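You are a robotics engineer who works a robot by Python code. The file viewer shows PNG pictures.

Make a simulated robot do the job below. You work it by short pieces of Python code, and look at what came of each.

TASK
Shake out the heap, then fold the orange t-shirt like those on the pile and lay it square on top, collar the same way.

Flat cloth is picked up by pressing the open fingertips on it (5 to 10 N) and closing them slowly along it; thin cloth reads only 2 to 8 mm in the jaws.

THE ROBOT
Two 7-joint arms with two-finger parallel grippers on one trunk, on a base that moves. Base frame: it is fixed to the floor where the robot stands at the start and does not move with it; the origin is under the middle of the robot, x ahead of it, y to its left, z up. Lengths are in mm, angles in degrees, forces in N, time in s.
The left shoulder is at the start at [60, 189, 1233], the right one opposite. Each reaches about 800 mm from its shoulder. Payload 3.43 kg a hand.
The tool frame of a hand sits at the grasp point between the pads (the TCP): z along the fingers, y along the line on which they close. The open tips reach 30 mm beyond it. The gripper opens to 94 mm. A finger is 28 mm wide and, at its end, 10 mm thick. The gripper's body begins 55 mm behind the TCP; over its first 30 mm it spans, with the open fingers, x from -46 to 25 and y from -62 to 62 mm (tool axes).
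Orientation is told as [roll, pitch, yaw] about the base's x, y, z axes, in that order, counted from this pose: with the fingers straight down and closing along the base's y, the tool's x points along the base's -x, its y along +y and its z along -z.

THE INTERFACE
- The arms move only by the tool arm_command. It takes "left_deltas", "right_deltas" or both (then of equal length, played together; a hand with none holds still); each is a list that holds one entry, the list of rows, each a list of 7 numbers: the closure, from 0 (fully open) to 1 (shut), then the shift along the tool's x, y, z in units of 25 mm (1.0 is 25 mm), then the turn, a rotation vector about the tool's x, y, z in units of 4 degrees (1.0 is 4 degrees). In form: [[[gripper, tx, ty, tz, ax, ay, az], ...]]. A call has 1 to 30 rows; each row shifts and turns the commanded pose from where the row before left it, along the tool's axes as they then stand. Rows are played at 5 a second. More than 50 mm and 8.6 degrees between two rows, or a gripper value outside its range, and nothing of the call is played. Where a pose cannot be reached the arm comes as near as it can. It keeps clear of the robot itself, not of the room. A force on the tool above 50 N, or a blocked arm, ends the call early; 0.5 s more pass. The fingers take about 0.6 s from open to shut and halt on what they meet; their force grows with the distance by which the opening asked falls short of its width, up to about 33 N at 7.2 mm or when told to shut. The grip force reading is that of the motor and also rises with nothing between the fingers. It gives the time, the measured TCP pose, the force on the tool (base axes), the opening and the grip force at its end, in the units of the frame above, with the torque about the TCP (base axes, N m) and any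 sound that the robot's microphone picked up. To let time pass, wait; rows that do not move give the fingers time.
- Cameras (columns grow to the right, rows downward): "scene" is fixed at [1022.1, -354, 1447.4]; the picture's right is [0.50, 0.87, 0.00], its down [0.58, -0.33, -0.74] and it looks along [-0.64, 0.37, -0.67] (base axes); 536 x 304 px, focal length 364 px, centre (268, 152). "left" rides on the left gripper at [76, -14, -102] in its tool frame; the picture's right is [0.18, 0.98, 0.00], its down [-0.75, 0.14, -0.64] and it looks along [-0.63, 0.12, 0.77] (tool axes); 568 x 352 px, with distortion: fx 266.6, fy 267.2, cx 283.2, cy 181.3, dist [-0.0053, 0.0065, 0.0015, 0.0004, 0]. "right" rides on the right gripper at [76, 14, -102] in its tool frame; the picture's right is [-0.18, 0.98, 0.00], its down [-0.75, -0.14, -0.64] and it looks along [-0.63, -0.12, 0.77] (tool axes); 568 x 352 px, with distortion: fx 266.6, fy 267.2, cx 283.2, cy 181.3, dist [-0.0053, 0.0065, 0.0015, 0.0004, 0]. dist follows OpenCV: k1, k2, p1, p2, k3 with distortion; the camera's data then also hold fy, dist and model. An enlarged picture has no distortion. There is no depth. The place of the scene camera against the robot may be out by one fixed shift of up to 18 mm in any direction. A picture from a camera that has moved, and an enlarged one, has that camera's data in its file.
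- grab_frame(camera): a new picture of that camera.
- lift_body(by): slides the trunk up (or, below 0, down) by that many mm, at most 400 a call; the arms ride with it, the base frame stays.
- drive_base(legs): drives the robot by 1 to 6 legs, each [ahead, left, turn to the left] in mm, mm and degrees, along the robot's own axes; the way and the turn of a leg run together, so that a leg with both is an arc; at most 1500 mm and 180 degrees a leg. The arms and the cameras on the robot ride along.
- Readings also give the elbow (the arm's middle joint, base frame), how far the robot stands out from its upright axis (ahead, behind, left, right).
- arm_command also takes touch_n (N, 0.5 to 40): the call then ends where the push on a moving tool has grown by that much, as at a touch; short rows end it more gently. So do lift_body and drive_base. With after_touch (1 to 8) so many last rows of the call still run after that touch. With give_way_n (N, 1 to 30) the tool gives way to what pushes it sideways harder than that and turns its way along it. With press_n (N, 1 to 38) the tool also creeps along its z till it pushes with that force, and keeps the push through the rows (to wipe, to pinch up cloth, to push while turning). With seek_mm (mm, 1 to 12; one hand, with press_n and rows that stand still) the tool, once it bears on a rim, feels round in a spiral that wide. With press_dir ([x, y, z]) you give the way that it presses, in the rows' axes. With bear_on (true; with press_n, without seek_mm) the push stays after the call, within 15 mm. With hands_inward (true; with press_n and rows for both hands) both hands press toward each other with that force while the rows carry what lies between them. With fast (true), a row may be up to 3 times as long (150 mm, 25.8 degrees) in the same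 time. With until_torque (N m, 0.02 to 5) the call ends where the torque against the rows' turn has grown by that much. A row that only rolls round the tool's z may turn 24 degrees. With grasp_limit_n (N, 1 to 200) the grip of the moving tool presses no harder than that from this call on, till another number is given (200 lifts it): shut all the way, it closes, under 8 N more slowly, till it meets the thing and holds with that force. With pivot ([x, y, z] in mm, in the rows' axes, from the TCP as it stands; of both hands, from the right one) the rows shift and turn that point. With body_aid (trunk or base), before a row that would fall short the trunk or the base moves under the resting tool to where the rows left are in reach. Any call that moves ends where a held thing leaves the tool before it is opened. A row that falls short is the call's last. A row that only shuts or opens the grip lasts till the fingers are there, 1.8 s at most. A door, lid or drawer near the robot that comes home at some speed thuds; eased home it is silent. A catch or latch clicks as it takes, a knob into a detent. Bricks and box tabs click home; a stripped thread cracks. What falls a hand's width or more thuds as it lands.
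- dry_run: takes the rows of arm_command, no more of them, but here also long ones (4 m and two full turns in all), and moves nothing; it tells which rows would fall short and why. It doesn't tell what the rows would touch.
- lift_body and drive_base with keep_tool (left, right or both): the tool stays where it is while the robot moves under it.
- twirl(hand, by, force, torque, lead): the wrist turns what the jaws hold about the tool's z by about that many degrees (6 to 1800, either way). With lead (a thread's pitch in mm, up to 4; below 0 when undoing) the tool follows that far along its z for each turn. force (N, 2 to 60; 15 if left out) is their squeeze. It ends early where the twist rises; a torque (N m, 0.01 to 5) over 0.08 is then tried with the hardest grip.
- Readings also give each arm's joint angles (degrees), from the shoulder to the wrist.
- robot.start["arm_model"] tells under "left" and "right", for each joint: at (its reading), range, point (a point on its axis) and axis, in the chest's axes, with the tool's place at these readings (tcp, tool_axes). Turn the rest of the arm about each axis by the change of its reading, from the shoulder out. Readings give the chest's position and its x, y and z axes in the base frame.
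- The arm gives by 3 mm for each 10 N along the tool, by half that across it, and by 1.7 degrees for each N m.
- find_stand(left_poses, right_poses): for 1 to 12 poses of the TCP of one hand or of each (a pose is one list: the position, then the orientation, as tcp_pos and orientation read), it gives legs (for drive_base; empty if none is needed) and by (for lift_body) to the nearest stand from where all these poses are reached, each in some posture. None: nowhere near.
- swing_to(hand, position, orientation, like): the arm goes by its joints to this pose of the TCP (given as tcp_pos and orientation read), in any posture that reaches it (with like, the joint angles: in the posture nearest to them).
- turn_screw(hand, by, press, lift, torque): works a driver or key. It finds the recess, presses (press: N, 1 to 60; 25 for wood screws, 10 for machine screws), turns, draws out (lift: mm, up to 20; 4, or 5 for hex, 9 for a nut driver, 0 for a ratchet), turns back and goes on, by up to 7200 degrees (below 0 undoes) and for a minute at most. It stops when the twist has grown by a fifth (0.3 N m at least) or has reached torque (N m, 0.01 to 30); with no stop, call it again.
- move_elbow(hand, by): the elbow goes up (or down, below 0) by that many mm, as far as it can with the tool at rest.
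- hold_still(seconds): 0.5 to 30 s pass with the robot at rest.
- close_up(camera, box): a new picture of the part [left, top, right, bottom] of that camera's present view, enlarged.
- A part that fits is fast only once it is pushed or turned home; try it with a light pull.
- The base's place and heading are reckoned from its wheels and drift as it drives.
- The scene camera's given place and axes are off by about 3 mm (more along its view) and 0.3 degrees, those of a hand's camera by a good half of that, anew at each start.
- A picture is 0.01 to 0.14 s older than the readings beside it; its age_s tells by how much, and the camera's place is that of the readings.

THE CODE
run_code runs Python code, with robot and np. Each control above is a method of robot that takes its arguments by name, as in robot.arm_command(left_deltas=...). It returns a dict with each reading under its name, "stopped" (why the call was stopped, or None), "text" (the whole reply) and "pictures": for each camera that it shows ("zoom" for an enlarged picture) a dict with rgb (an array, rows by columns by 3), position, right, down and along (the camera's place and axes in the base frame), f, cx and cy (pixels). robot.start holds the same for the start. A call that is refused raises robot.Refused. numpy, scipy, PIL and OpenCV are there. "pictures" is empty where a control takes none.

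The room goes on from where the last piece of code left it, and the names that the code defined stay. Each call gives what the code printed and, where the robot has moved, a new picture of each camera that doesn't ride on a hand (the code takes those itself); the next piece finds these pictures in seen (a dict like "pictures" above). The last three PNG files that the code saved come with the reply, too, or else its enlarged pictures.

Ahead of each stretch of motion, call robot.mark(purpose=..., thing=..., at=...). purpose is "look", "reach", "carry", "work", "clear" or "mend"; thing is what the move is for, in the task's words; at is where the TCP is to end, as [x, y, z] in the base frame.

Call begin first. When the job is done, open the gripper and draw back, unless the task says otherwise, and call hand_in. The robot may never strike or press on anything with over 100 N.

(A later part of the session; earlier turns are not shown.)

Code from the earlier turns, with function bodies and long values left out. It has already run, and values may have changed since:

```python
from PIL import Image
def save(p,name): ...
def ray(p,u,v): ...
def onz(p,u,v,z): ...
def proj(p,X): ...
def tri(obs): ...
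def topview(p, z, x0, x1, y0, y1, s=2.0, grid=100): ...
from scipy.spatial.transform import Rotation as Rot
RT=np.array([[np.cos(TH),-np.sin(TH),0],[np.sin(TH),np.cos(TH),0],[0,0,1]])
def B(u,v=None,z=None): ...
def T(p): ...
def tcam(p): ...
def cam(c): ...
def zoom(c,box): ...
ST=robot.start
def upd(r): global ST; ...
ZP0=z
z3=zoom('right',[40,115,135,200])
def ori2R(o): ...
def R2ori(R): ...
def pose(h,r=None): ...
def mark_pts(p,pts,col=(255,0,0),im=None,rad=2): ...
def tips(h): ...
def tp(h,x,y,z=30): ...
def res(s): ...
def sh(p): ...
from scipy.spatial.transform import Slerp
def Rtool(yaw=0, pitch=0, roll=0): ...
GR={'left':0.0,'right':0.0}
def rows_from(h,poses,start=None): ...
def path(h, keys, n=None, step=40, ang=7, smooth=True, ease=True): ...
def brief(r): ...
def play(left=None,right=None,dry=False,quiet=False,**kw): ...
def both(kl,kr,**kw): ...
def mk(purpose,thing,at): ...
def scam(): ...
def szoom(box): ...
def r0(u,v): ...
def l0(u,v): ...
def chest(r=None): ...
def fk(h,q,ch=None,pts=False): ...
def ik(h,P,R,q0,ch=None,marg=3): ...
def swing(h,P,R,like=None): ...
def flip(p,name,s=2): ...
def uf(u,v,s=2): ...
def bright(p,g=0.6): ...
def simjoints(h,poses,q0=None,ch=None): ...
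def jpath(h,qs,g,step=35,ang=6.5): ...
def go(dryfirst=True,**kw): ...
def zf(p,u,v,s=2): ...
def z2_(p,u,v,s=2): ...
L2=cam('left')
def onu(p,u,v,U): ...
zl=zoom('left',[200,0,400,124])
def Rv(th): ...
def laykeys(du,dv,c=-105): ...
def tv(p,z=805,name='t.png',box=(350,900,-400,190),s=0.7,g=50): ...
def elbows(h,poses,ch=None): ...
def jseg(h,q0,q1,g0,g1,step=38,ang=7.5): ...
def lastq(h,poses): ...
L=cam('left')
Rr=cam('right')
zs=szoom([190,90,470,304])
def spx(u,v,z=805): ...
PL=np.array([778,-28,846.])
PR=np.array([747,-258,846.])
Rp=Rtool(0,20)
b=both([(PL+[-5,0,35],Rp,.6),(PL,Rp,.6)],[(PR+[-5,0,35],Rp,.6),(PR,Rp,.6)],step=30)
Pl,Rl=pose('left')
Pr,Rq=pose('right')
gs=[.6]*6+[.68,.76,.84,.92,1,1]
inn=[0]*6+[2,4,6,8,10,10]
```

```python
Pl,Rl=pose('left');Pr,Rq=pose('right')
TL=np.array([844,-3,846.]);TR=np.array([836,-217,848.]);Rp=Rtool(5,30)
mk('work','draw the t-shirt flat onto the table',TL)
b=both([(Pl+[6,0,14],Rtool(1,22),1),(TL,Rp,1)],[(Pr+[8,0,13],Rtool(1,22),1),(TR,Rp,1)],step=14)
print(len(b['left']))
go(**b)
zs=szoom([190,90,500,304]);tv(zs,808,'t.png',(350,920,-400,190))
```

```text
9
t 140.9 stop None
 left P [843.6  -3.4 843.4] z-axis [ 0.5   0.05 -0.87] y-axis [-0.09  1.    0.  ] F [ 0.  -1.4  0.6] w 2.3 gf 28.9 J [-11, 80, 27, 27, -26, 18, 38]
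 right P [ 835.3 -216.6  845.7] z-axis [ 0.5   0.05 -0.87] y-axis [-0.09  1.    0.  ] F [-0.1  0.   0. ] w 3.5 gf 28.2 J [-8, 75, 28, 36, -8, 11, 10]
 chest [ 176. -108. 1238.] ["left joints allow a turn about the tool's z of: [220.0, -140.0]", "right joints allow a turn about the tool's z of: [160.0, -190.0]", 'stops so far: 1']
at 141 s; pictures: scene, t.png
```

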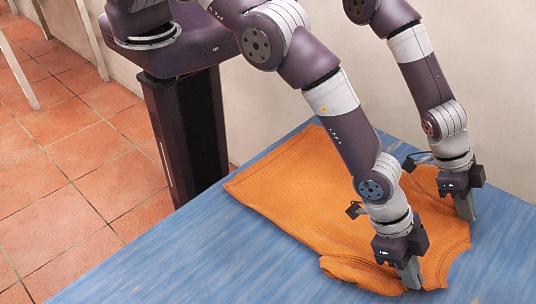

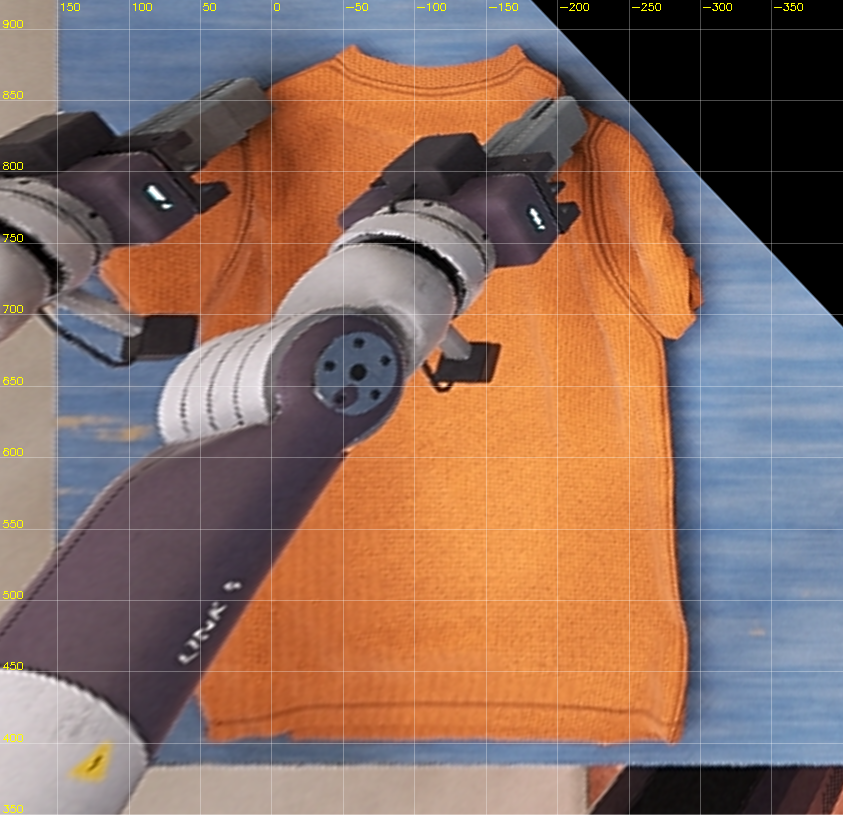

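```python
Pl,Rl=pose('left');Pr,Rq=pose('right')
mk('clear','shoulders of the t-shirt',(690,60,990))
sl=[(Pl+[0,4,-3],Rl,.8),(Pl+[0,10,-4],Rl,.6),(Pl+[0,16,-3],Rl,.5)]
sr=[(Pr+[0,-4,-3],Rq,.8),(Pr+[0,-10,-4],Rq,.6),(Pr+[0,-16,-3],Rq,.5)]
GR['left']=GR['right']=.5
b=both([(Pl+[-12,22,45],Rl,.5),((690,60,990),Rtool(0,8),.4)],[(Pr+[-12,-22,45],Rq,.5),((640,-330,990),Rtool(0,5),.4)],step=36)
b['left']=[(p+np.array([0,16,-3])*max(0,1-i/3),r,g) for i,(p,r,g) in enumerate(b['left'])]
b['right']=[(p+np.array([0,-16,-3])*max(0,1-i/3),r,g) for i,(p,r,g) in enumerate(b['right'])]
go(left=sl+b['left'],right=sr+b['right'])
L=cam('left');Rr=cam('right');flip(L,'a.png',2);flip(Rr,'b.png',2)
zs=szoom([190,90,500,304]);tv(zs,808,'t.png',(350,920,-400,190))
```

```text
t 143.8 stop None
 left P [690.1  60.9 990. ] z-axis [ 0.14 -0.   -0.99] y-axis [0. 1. 0.] F [ 0.1 -0.6  0. ] w 55.8 gf 0.0 J [-3, 31, 39, 75, -1, 27, 3]
 right P [ 639.7 -329.6  990.8] z-axis [ 0.09 -0.   -1.  ] y-axis [0. 1. 0.] F [-0.3  0.4  0. ] w 55.8 gf 0.1 J [5, 23, 44, 83, 1, 24, -6]
 chest [ 175. -108. 1237.] ["left joints allow a turn about the tool's z of: [170.0, -170.0]", "right joints allow a turn about the tool's z of: [170.0, -160.0]", 'stops so far: 1']
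at 144 s; pictures: scene, a.png, b.png, t.png
```

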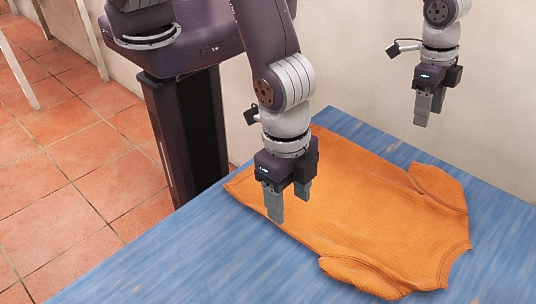

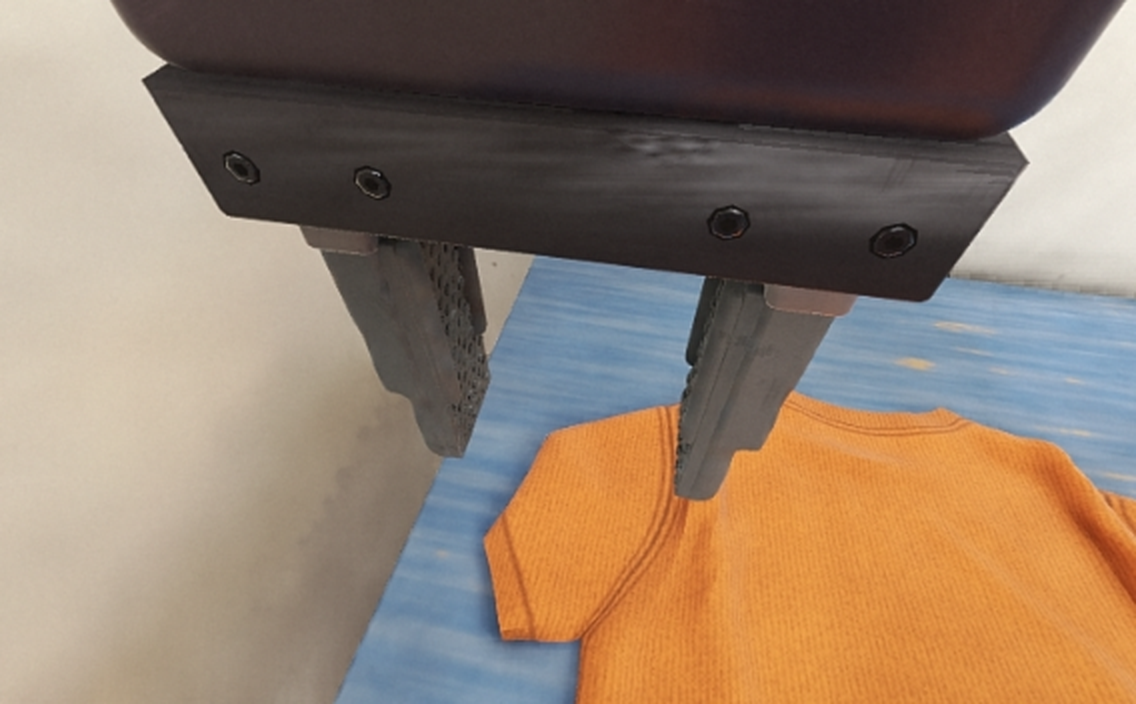

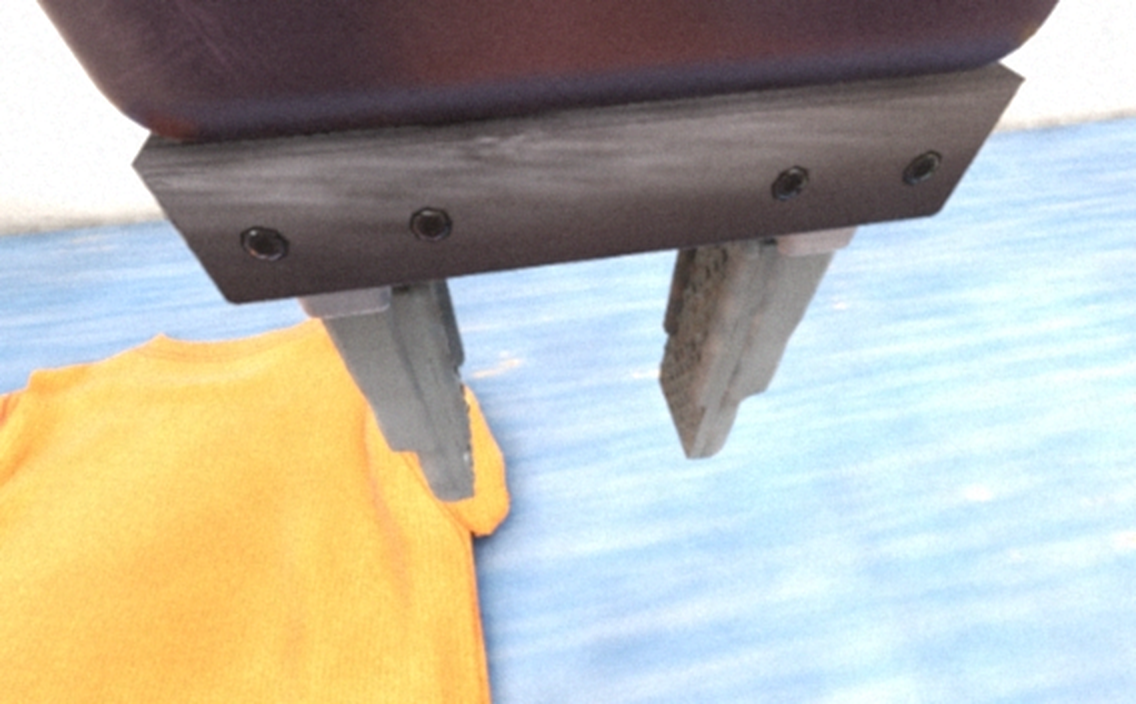

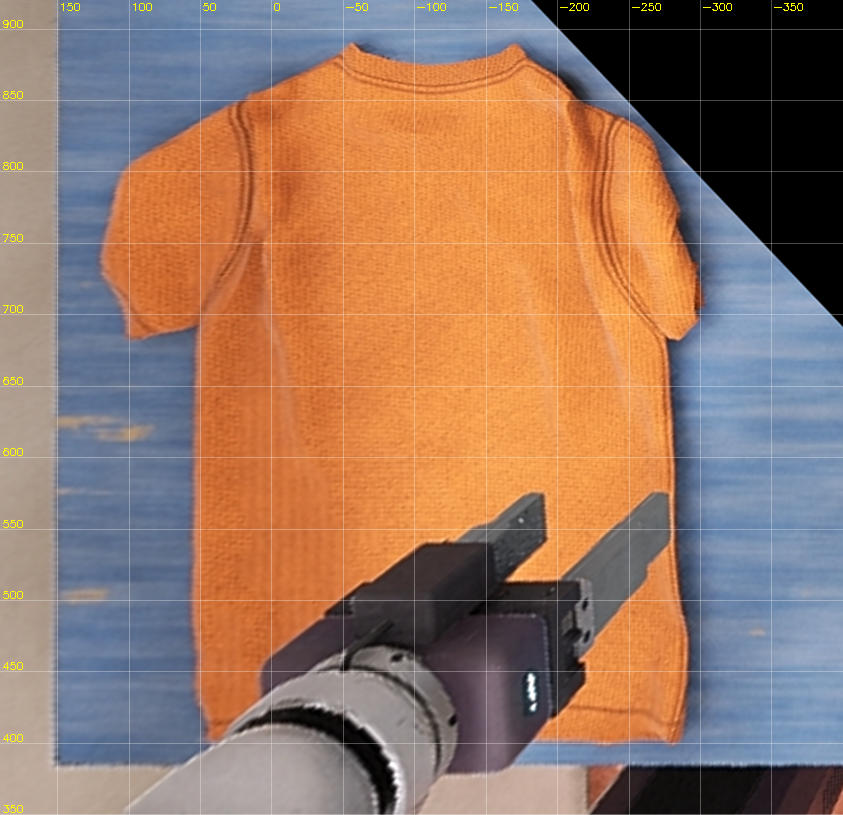

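```python
z=szoom([310,235,420,304]);Image.fromarray(bright(z,.8)['rgb']).resize((1072,608),Image.LANCZOS).save('a.png');zsR=z
z=szoom([385,150,480,230]);Image.fromarray(bright(z,.8)['rgb']).resize((1072,608),Image.LANCZOS).save('b.png')
z=zoom('left',[230,10,370,170]);Image.fromarray(topview(z,808,650,900,-50,160,0.3,25)).save('c.png')
```

```text
at 144 s; pictures: a.png, b.png, c.png
```

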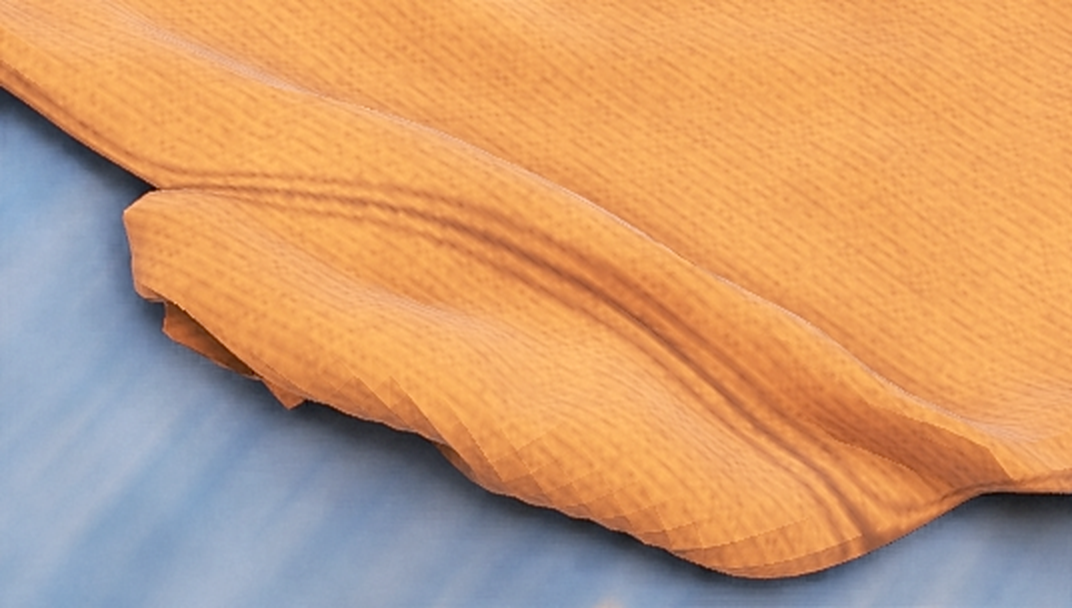

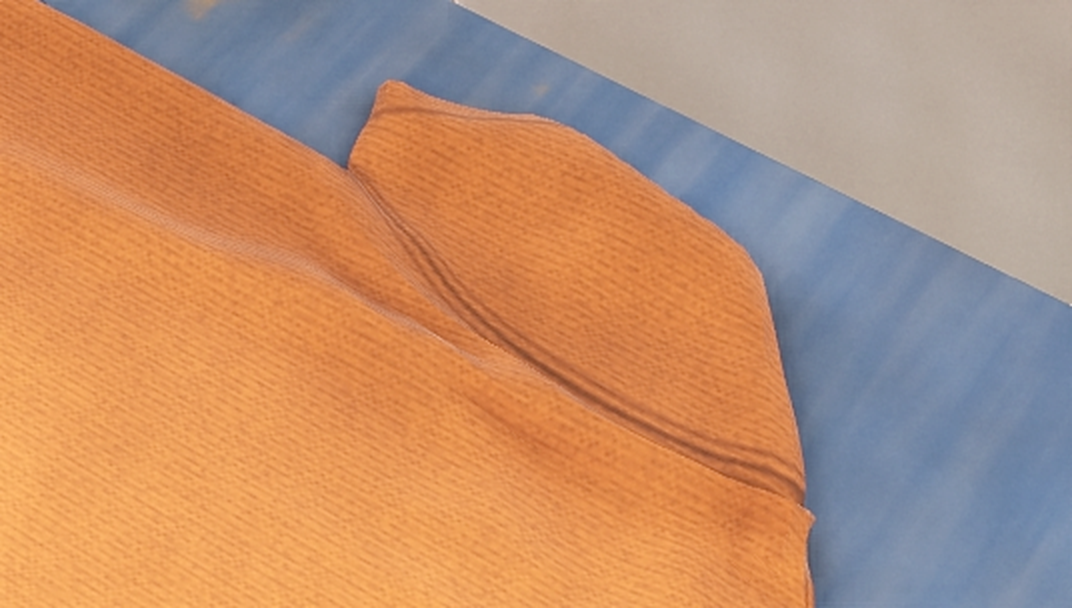

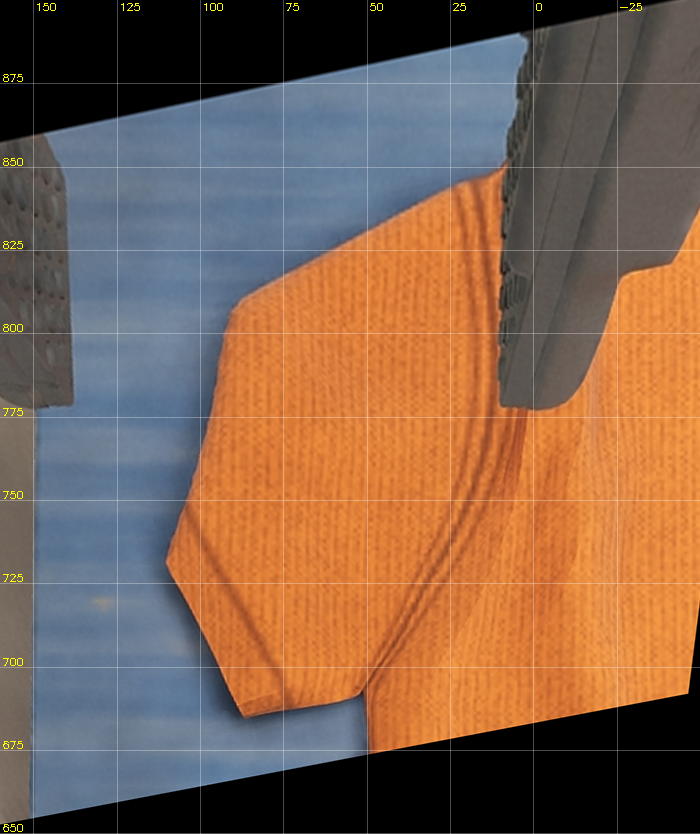

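```python
def Ru(a): return Rot.from_euler('x',a,degrees=True).as_matrix()
def arc(u0,u1,v0,v1,z0,z1,h,R0_,R1_,n,g=1):
    # fingertip-centre path; returns TCP poses
    sl=Slerp([0,1],Rot.from_matrix([R0_,R1_]));out=[]
    for t in np.linspace(0,1,n+1)[1:]:
        a=np.pi*t;s=(1-np.cos(a))/2;R=sl(s).as_matrix()
        tip=np.array([u0+(u1-u0)*s,v0+(v1-v0)*s,z0+(z1-z0)*s+h*np.sin(a)])
        out.append((tip-30*R[:,2],R,g))
    return out
for dz,pit1,tl in [(0,30,20),(60,25,20),(0,35,15)]:
    a1=arc(770,770,74,-118,805+dz,825+dz,80,Rtool(0,15),Ru(tl)@Rtool(0,pit1),14)
    a2=arc(425,425,27,-60,802+dz,820+dz,38,Rtool(0,0),Ru(tl)@Rtool(0,0),14)
    b=both([(a1[0][0]+[0,0,50],a1[0][1],.57),(a1[0][0],a1[0][1],.57)],[((500,-60,930+dz),Rtool(0,0),.57),(a2[0][0]+[0,0,50],a2[0][1],.57),(a2[0][0],a2[0][1],.57)])
    print(dz,len(b['left']));play(left=b['left']+a1,right=b['right']+a2,dry=True)
    print(simjoints('left',b['left']+a1)[-1],simjoints('right',b['right']+a2)[-1])
```

```text
0 14
every row is in reach
([-33, 74, 39, 23, -54, 40, 69], np.float64(0.0), np.float64(0.0)) ([-39, 17, 92, 65, 114, 17, -74], np.float64(0.0), np.float64(0.0))
60 13
right hand would fall short: row 11, 18, 19, 20, 21, 22 (row 11: the arm would meet the robot's body; short by 28.0 mm and 0.0 degrees; another posture of the arm reaches the last pose; with body_aid the robot looks for a place from which the rows are in reach)
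([-32, 65, 33, 36, -45, 43, 60], np.float64(0.0), np.float64(0.0)) ([-39, -1, 92, 76, 92, 15, -52], np.float64(0.0), np.float64(0.0))
0 14
every row is in reach
([-32, 67, 54, 16, -62, 33, 78], np.float64(0.0), np.float64(0.0)) ([-42, 16, 92, 63, 96, 11, -53], np.float64(0.0), np.float64(0.0))
at 144 s; pictures: scene
```

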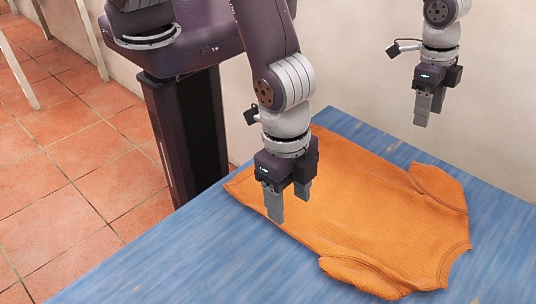

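```python
def onv(p,u,v,V):
    o,d=ray(p,u,v);return o+d*(V-o[1])/d[1]
Image.fromarray(L2['rgb'][::-1,::-1][275:350,150:215]).resize((780,900),Image.LANCZOS).save('a.png')
print('far fold corner',tri([(ZP0,133,317),zf(L2,364,577)]))
print('far collar corner',onv(*zf(L2,338,638),-750),'bottom',onv(*zf(L2,335,676),-745))
print('near collar corner',onv(*zf(zl,470,121,1),-752),'bottom',onv(*zf(zl,466,158,1),-745))
for z in (865,875,885):
    print(z,[onz(ZP0,*uv,z).round()[:2].tolist() for uv in [(165,74),(2,125),(133,317),(280,298),(255,116),(2,225)]])
```

```text
far fold corner (array([ 653.1305084 , -955.96862082,  869.21715977]), [6.10693867156632, 6.106938671565936])
far collar corner [ 653.15209978 -750.          853.31554874] bottom [ 647.09307712 -745.          817.95776064]
near collar corner [ 454.51476899 -752.          875.09324489] bottom [ 452.58173877 -745.          829.67057502]
865 [[470.0, -776.0], [482.0, -906.0], [665.0, -972.0], [668.0, -839.0], [508.0, -743.0], [556.0, -984.0]]
875 [[466.0, -765.0], [478.0, -891.0], [656.0, -956.0], [658.0, -826.0], [503.0, -733.0], [550.0, -967.0]]
885 [[462.0, -754.0], [473.0, -876.0], [646.0, -939.0], [649.0, -814.0], [498.0, -723.0], [543.0, -951.0]]
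at 144 s; pictures: a.png
```

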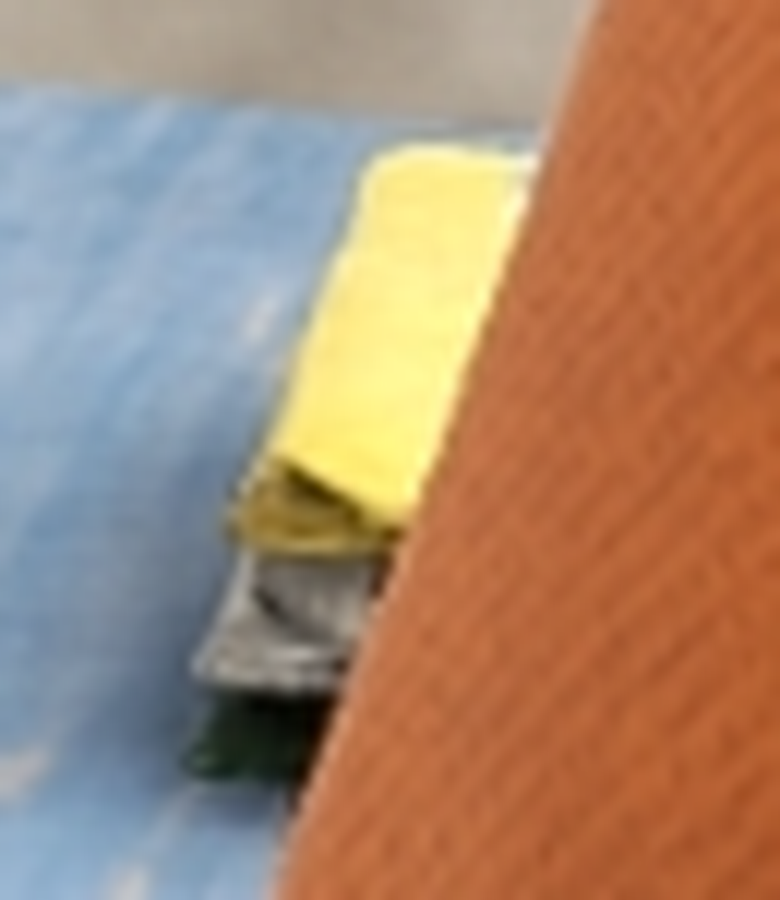

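```python
def tipP(tip,R): return np.array(tip,float)-30*R[:,2]
RA=Rtool(0,12)
b=both([(tipP((770,92,865),RA),RA,.57)],[((520,-110,940),Rtool(0,0),.57),((425,42,885),Rtool(0,0),.57)],step=40)
mk('reach','left sleeve and left hem corner of the t-shirt',(764,92,894))
go(**b)
L=cam('left');Rr=cam('right')
Image.fromarray(topview(L,808,700,860,0,160,0.25,20)).save('a.png')
Image.fromarray(topview(Rr,806,370,530,-40,120,0.25,20)).save('b.png')
```

```text
t 147.8 stop None
 left P [763.8  91.5 894.7] z-axis [ 0.21 -0.01 -0.98] y-axis [ 0.    1.   -0.01] F [ 0.1 -0.8  0.3] w 40.6 gf 0.1 J [1, 58, 31, 53, 1, 26, -2]
 right P [424.3  41.4 884.4] z-axis [-0.01 -0.   -1.  ] y-axis [-0.  1. -0.] F [0.1 0.2 0.1] w 40.2 gf 0.1 J [-60, 41, 46, 74, 0, 20, 60]
 chest [ 174. -107. 1238.] ["left joints allow a turn about the tool's z of: [170.0, -170.0]", "right joints allow a turn about the tool's z of: [110.0, -230.0]", 'stops so far: 1']
at 148 s; pictures: scene, a.png, b.png
```

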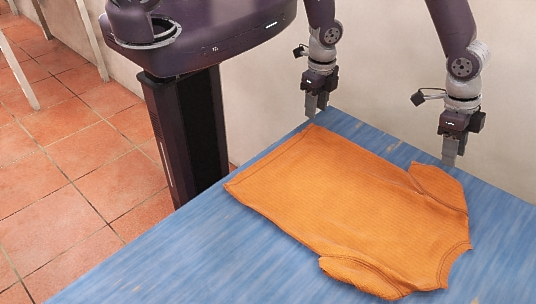

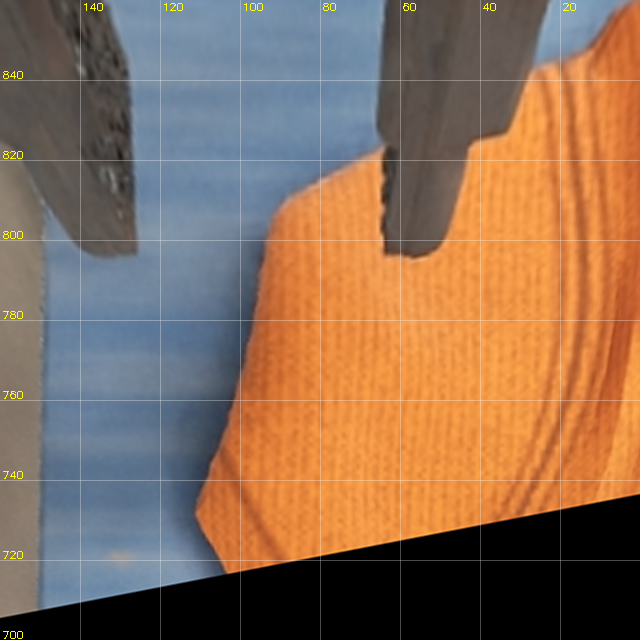

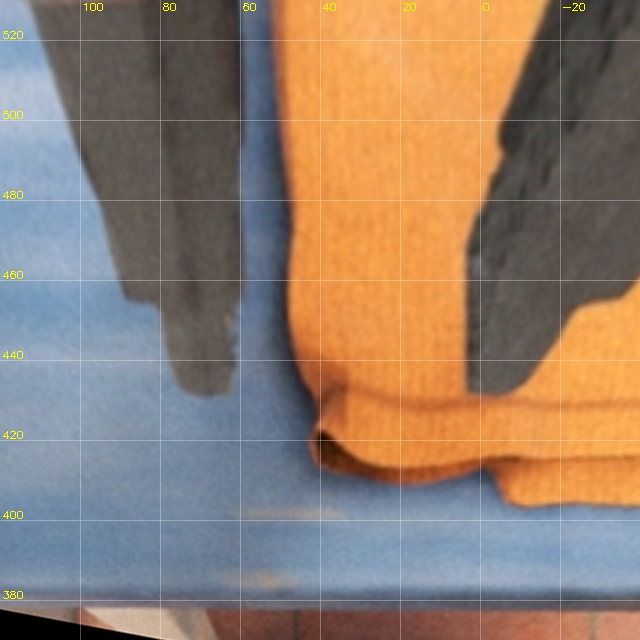

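```python
def pinch(dl,dr,g0=.57,press=6,hold=5,n=6):
    Pl,Rl=pose('left');Pr,Rq=pose('right')
    ts=[0]*hold+list(np.linspace(0,1,n+1)[1:])+[1]
    return play(left=[(Pl+np.array(dl)*t,Rl,g0+(1-g0)*t) for t in ts],right=[(Pr+np.array(dr)*t,Rq,g0+(1-g0)*t) for t in ts],press_n=press)
PL=tipP((768,90,814),RA);PR=np.array([431,36,840.])
mk('reach','left sleeve and left hem corner of the t-shirt',PL)
go(**both([(PL,RA,.57)],[(PR,Rtool(0,0),.57)],step=22))
pinch((0,-14,0),(0,-14,0))
flip(zoom('left',[170,30,400,173]),'a.png',1);flip(zoom('right',[170,30,400,173]),'b.png',1)
save(szoom([270,90,490,215]),'c.png')
```

```text
t 149.1 stop None
 left P [762.1  90.2 843.5] z-axis [ 0.21 -0.   -0.98] y-axis [-0.01  1.   -0.  ] F [ 0.3 -0.5  0.2] w 40.6 gf 0.1 J [1, 67, 30, 47, 0, 24, -1]
 right P [430.8  35.8 840.7] z-axis [-0.  0. -1.] y-axis [-0.  1.  0.] F [0.  0.4 0.3] w 40.2 gf 0.0 J [-59, 48, 46, 69, 0, 17, 59]
 chest [ 174. -107. 1238.] ["left joints allow a turn about the tool's z of: [170.0, -170.0]", "right joints allow a turn about the tool's z of: [110.0, -230.0]", 'stops so far: 1']
t 151.8 stop None
 left P [764.   76.7 832.9] z-axis [ 0.21  0.   -0.98] y-axis [-0.01  1.   -0.  ] F [-0.4  1.1  6.2] w 3.5 gf 32.7 J [-1, 70, 28, 45, -1, 24, 2]
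 right P [431.6  23.5 834.5] z-axis [ 0.  0. -1.] y-axis [-0.  1.  0.] F [-0.3  1.5  4.9] w 3.1 gf 33.3 J [-58, 48, 48, 70, 0, 14, 58]
 chest [ 173. -107. 1237.] ["left joints allow a turn about the tool's z of: [170.0, -170.0]", "right joints allow a turn about the tool's z of: [110.0, -230.0]", 'stops so far: 1']
at 152 s; pictures: scene, a.png, b.png, c.png
```

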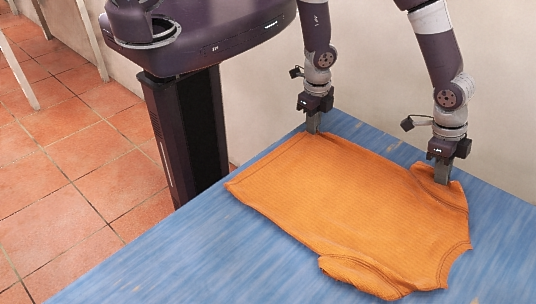

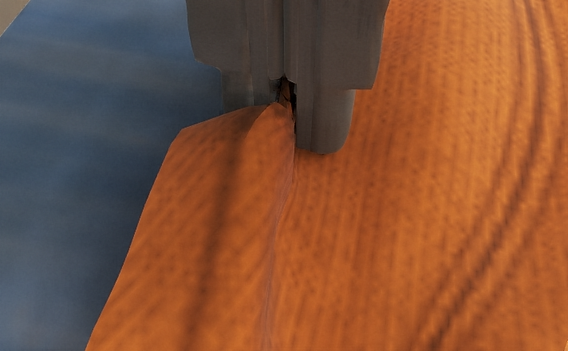

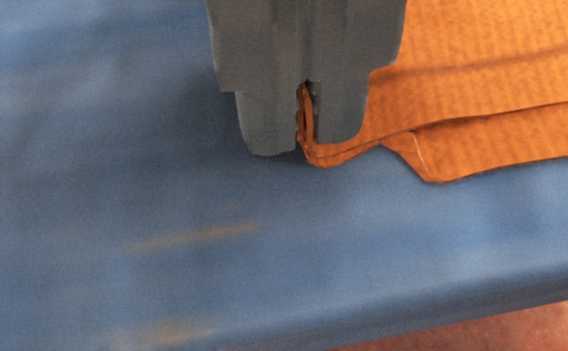

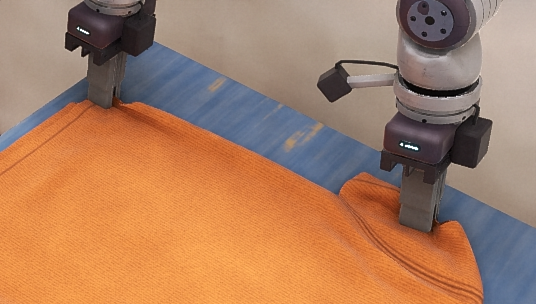

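```python
Pl,Rl=pose('left');Pr,Rq=pose('right')
tl=Pl+30*Rl[:,2];tr=Pr+30*Rq[:,2];print(tl,tr)
a1=arc(tl[0],tl[0]+3,tl[1],-108,tl[2]+4,826,80,Rl,Ru(22)@Rtool(0,28),14)
a2=arc(tr[0],tr[0]-2,tr[1],-50,tr[2]+3,824,36,Rq,Ru(22)@Rtool(0,0),14)
mk('work','fold the left side of the t-shirt in',a1[-1][0])
go(left=a1,right=a2)
zs=szoom([190,90,500,304]);tv(zs,812,'t.png',(350,920,-400,190));Image.fromarray(zs['rgb']).resize((1072,608),Image.LANCZOS).save('c.png')
flip(cam('right'),'b.png',1)
```

```text
[770.2789742   76.7021271  803.55561667] [431.6468879   23.55147956 804.50009139]
t 155.7 stop None
 left P [ 758.7 -118.6  847.2] z-axis [ 0.47  0.33 -0.82] y-axis [0.01 0.93 0.38] F [-0.4 -1.2  0.9] w 3.5 gf 32.8 J [-32, 77, 33, 26, -52, 42, 65]
 right P [428.9 -62.5 849.4] z-axis [ 0.    0.37 -0.93] y-axis [0.   0.93 0.37] F [ 0.8 -0.2  0.6] w 3.1 gf 32.1 J [-39, 14, 96, 61, 109, 18, -68]
 chest [ 174. -108. 1237.] ["left joints allow a turn about the tool's z of: [250.0, -110.0]", "right joints allow a turn about the tool's z of: [70.0, -100.0]", 'stops so far: 1']
at 156 s; pictures: scene, t.png, c.png, b.png
```

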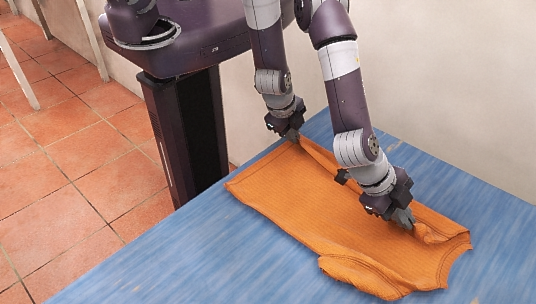

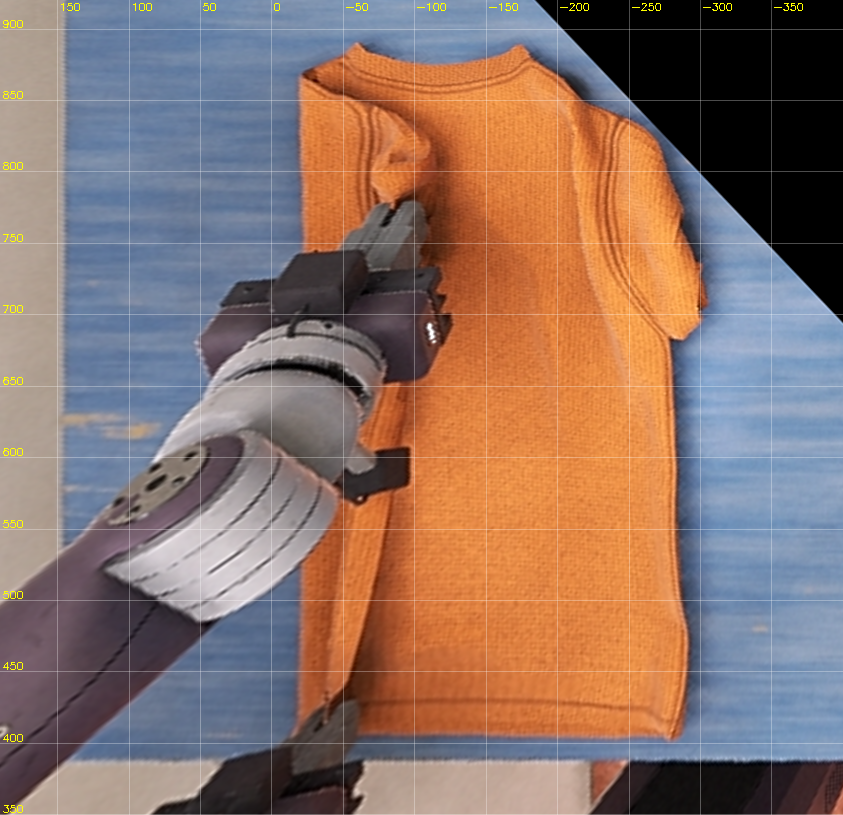

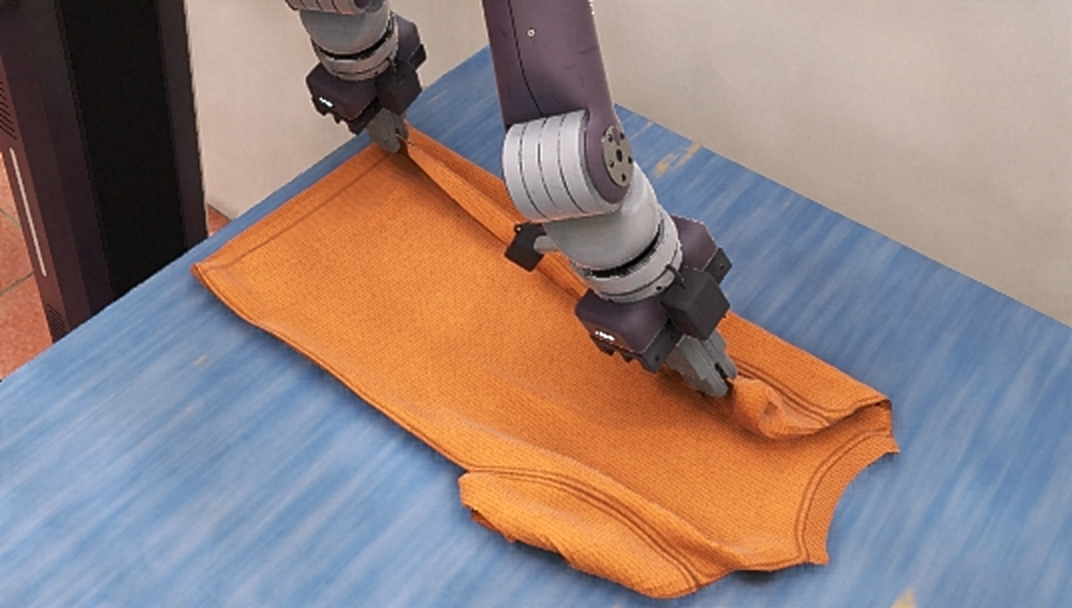

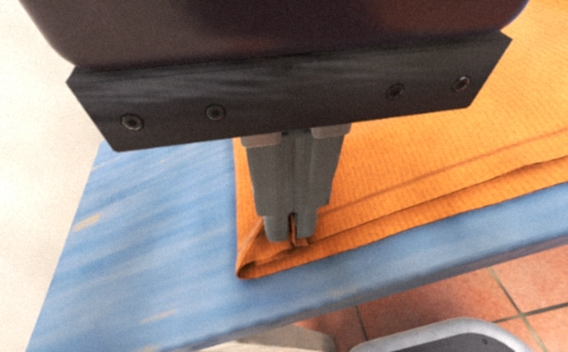

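```python
Pl,Rl=pose('left');Pr,Rq=pose('right')
sl=[(Pl+[0,-3,2],Rl,.78),(Pl+[0,-10,4],Rl,.72),(Pl+[0,-25,5],Rl,.72),(Pl+[0,-45,6],Rl,.72),(Pl+[-3,-62,16],Rl,.72)]
sr=[(Pr+[0,-2,2],Rq,.78),(Pr+[0,-8,3],Rq,.72),(Pr+[0,-20,3],Rq,.72),(Pr+[0,-34,5],Rq,.72),(Pr+[3,-50,14],Rq,.72)]
def path_from(h,start,keys,**kw):
    global ST
    keep=ST;g=GR[h];fake=dict(ST);fake[h+'_tcp_pos']=B(start[0]);fake[h+'_orientation']=R2ori(RT@start[1]);ST=fake;GR[h]=start[2]
    try: return path(h,keys,**kw)
    finally: ST=keep;GR[h]=g
RA=Rtool(0,14)
kl=[((730,-170,915),Rtool(0,22),.6),((610,-120,940),Rtool(0,5),.57),((500,-190,920),Rtool(0,0),.57),((430,-272,885),Rtool(0,0),.57)]
kr=[((460,-220,905),Rtool(0,0),.6),((560,-360,935),Rtool(0,0),.57),((690,-340,920),Rtool(0,10),.57),(tipP((765,-282,868),RA),RA,.57)]
pl=sl+path_from('left',sl[-1],kl,n=17);pr=sr+path_from('right',sr[-1],kr,n=17)
mk('reach','right sleeve and right hem corner of the t-shirt',kr[-1][0])
go(left=pl,right=pr)
L=cam('left');Rr=cam('right')
Image.fromarray(topview(Rr,812,690,870,-350,-190,0.25,20)).save('a.png')
Image.fromarray(topview(L,806,370,530,-350,-190,0.25,20)).save('b.png')
zs=szoom([190,90,500,304]);tv(zs,812,'t.png',(350,920,-400,190))
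```

```text
t 163.2 stop None
 left P [ 430.2 -272.4  883.3] z-axis [ 0. -0. -1.] y-axis [-0.  1. -0.] F [ 0.   0.1 -0.1] w 40.6 gf 0.1 J [-61, 32, 72, 44, 0, 32, 62]
 right P [ 758.1 -281.   896.9] z-axis [ 0.24  0.01 -0.97] y-axis [-0.    1.    0.01] F [-0.1  0.1  0.2] w 40.2 gf 0.1 J [-2, 77, -14, 88, -1, 15, 3]
 chest [ 174. -109. 1238.] ["left joints allow a turn about the tool's z of: [230.0, -110.0]", "right joints allow a turn about the tool's z of: [170.0, -170.0]", 'stops so far: 1']
at 163 s; pictures: scene, a.png, b.png, t.png
```

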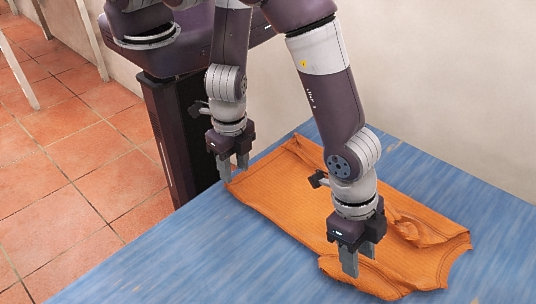

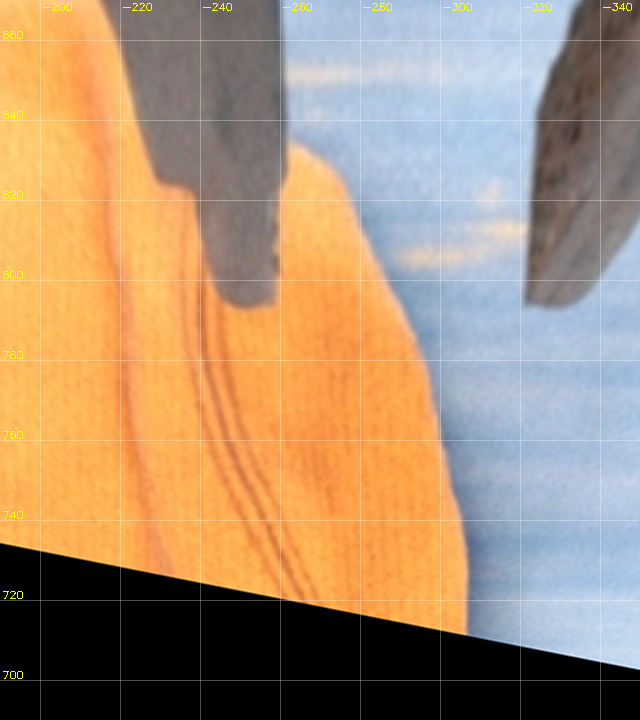

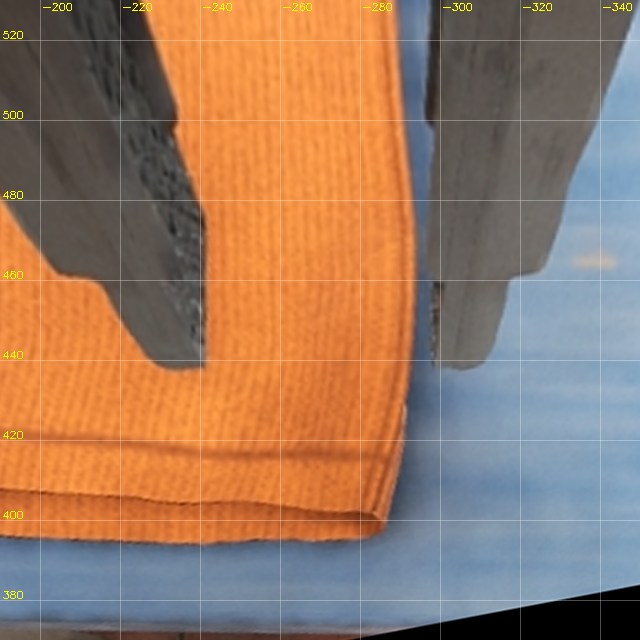

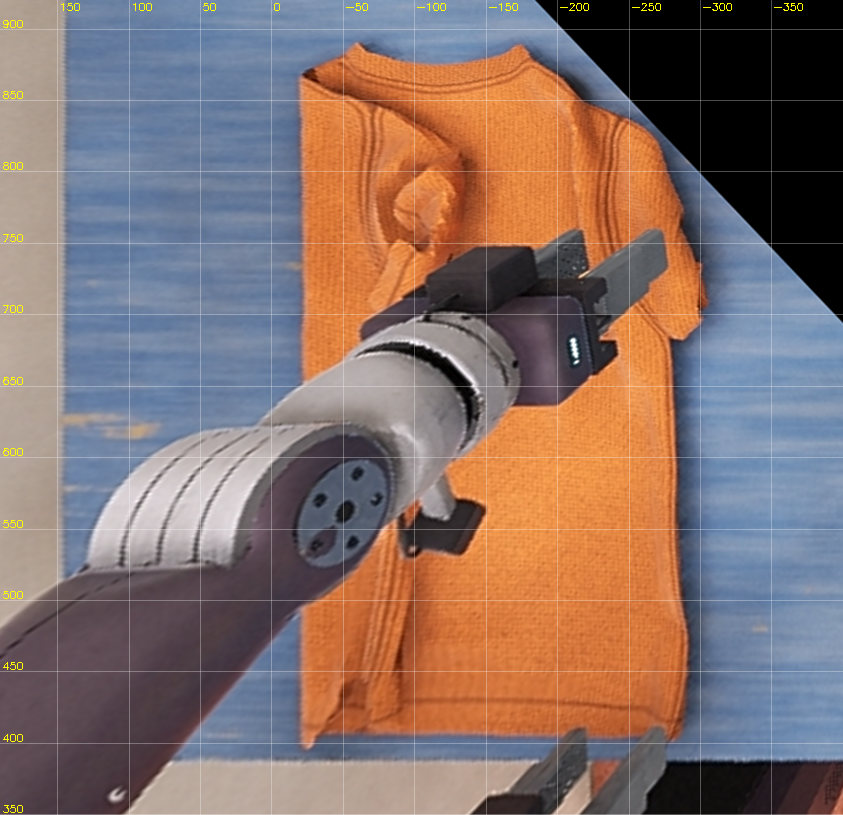

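```python
z=szoom([370,195,460,260]);Image.fromarray(z['rgb']).resize((1072,608),Image.LANCZOS).save('a.png');zsl=z
z=szoom([260,120,350,180]);Image.fromarray(z['rgb']).resize((1072,608),Image.LANCZOS).save('b.png')
flip(cam('right'),'c.png',2)
```

```text
at 163 s; pictures: a.png, b.png, c.png
```

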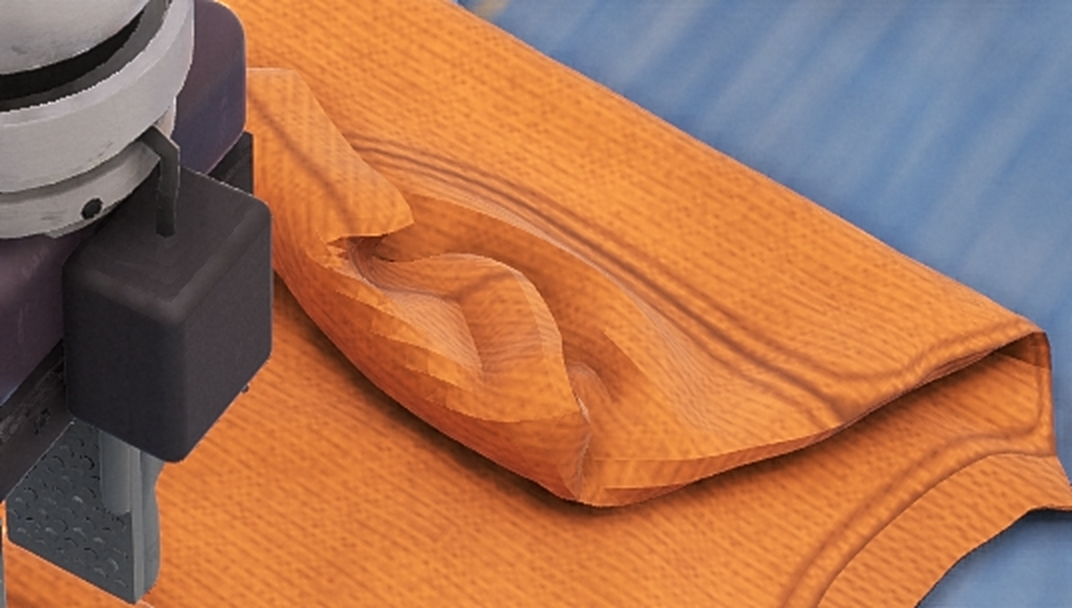

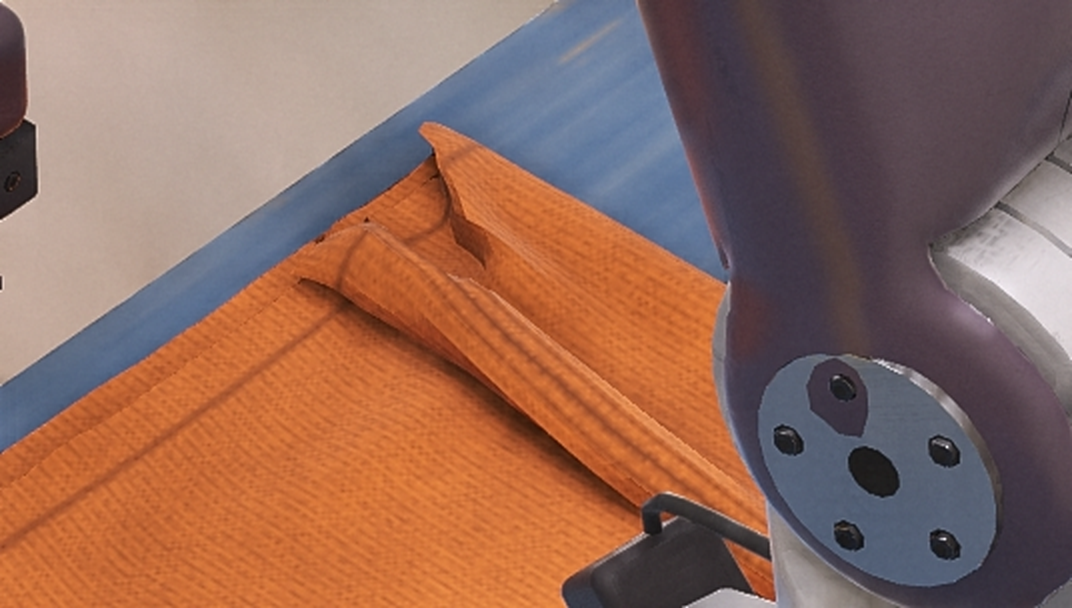

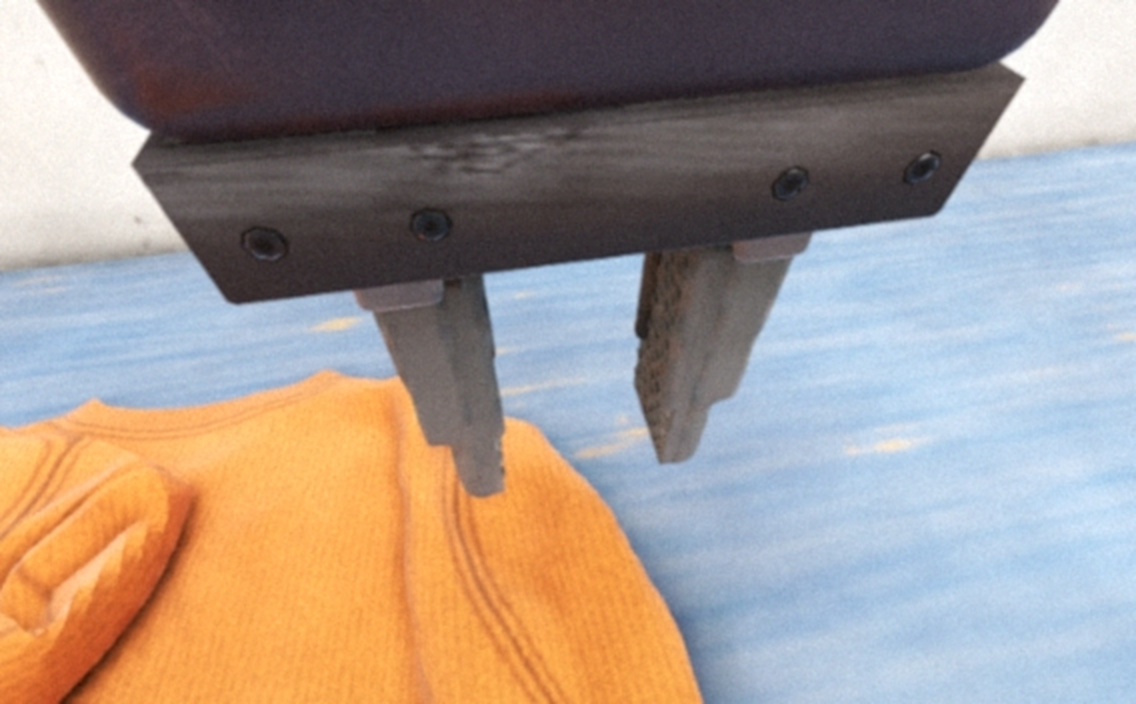

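```python
RA=Rtool(0,14)
PR=tipP((785,-262,818),RA);PL=np.array([422,-285,839.])
mk('reach','right sleeve and right hem corner of the t-shirt',PR)
go(**both([(PL,Rtool(0,0),.57)],[(PR,RA,.62)],step=22))
Pl,Rl=pose('left');Pr,Rq=pose('right')
ts=[0]*6+list(np.linspace(0,1,7)[1:])+[1]
play(left=[(Pl+np.array([0,14,0])*t,Rl,.57+.43*t) for t in ts],right=[(Pr,Rq,.62+.38*t) for t in ts],press_n=5)
flip(zoom('left',[170,30,400,173]),'a.png',1);flip(zoom('right',[170,30,400,173]),'b.png',1)
save(szoom([300,220,440,304]),'c.png')
```

```text
t 165.8 stop None
 left P [ 421.8 -284.8  839.5] z-axis [ 0.  0. -1.] y-axis [-0.  1.  0.] F [ 0.1 -0.2  0. ] w 40.6 gf 0.1 J [-63, 42, 78, 24, 0, 35, 63]
 right P [ 778.1 -262.   846.9] z-axis [ 0.24 -0.   -0.97] y-axis [-0.    1.   -0.01] F [-0.   0.2 -0.2] w 36.3 gf 0.0 J [-4, 87, -13, 74, -4, 18, 8]
 chest [ 174. -109. 1239.] ["left joints allow a turn about the tool's z of: [230.0, -110.0]", "right joints allow a turn about the tool's z of: [160.0, -180.0]", 'stops so far: 1']
t 168.8 stop None
 left P [ 422.  -271.9  830.7] z-axis [ 0.  0. -1.] y-axis [-0.  1.  0.] F [ 0.5 -1.6  4.2] w 2.3 gf 33.4 J [-62, 42, 80, 25, 0, 33, 62]
 right P [ 780.8 -261.7  837.8] z-axis [ 0.24  0.   -0.97] y-axis [-0.  1. -0.] F [-0.6  1.2  5.2] w 5.5 gf 4.8 J [-4, 90, -14, 70, -3, 19, 7]
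 chest [ 174. -109. 1239.] ["left joints allow a turn about the tool's z of: [230.0, -110.0]", "right joints allow a turn about the tool's z of: [160.0, -180.0]", 'stops so far: 1']
at 169 s; pictures: scene, a.png, b.png, c.png
```

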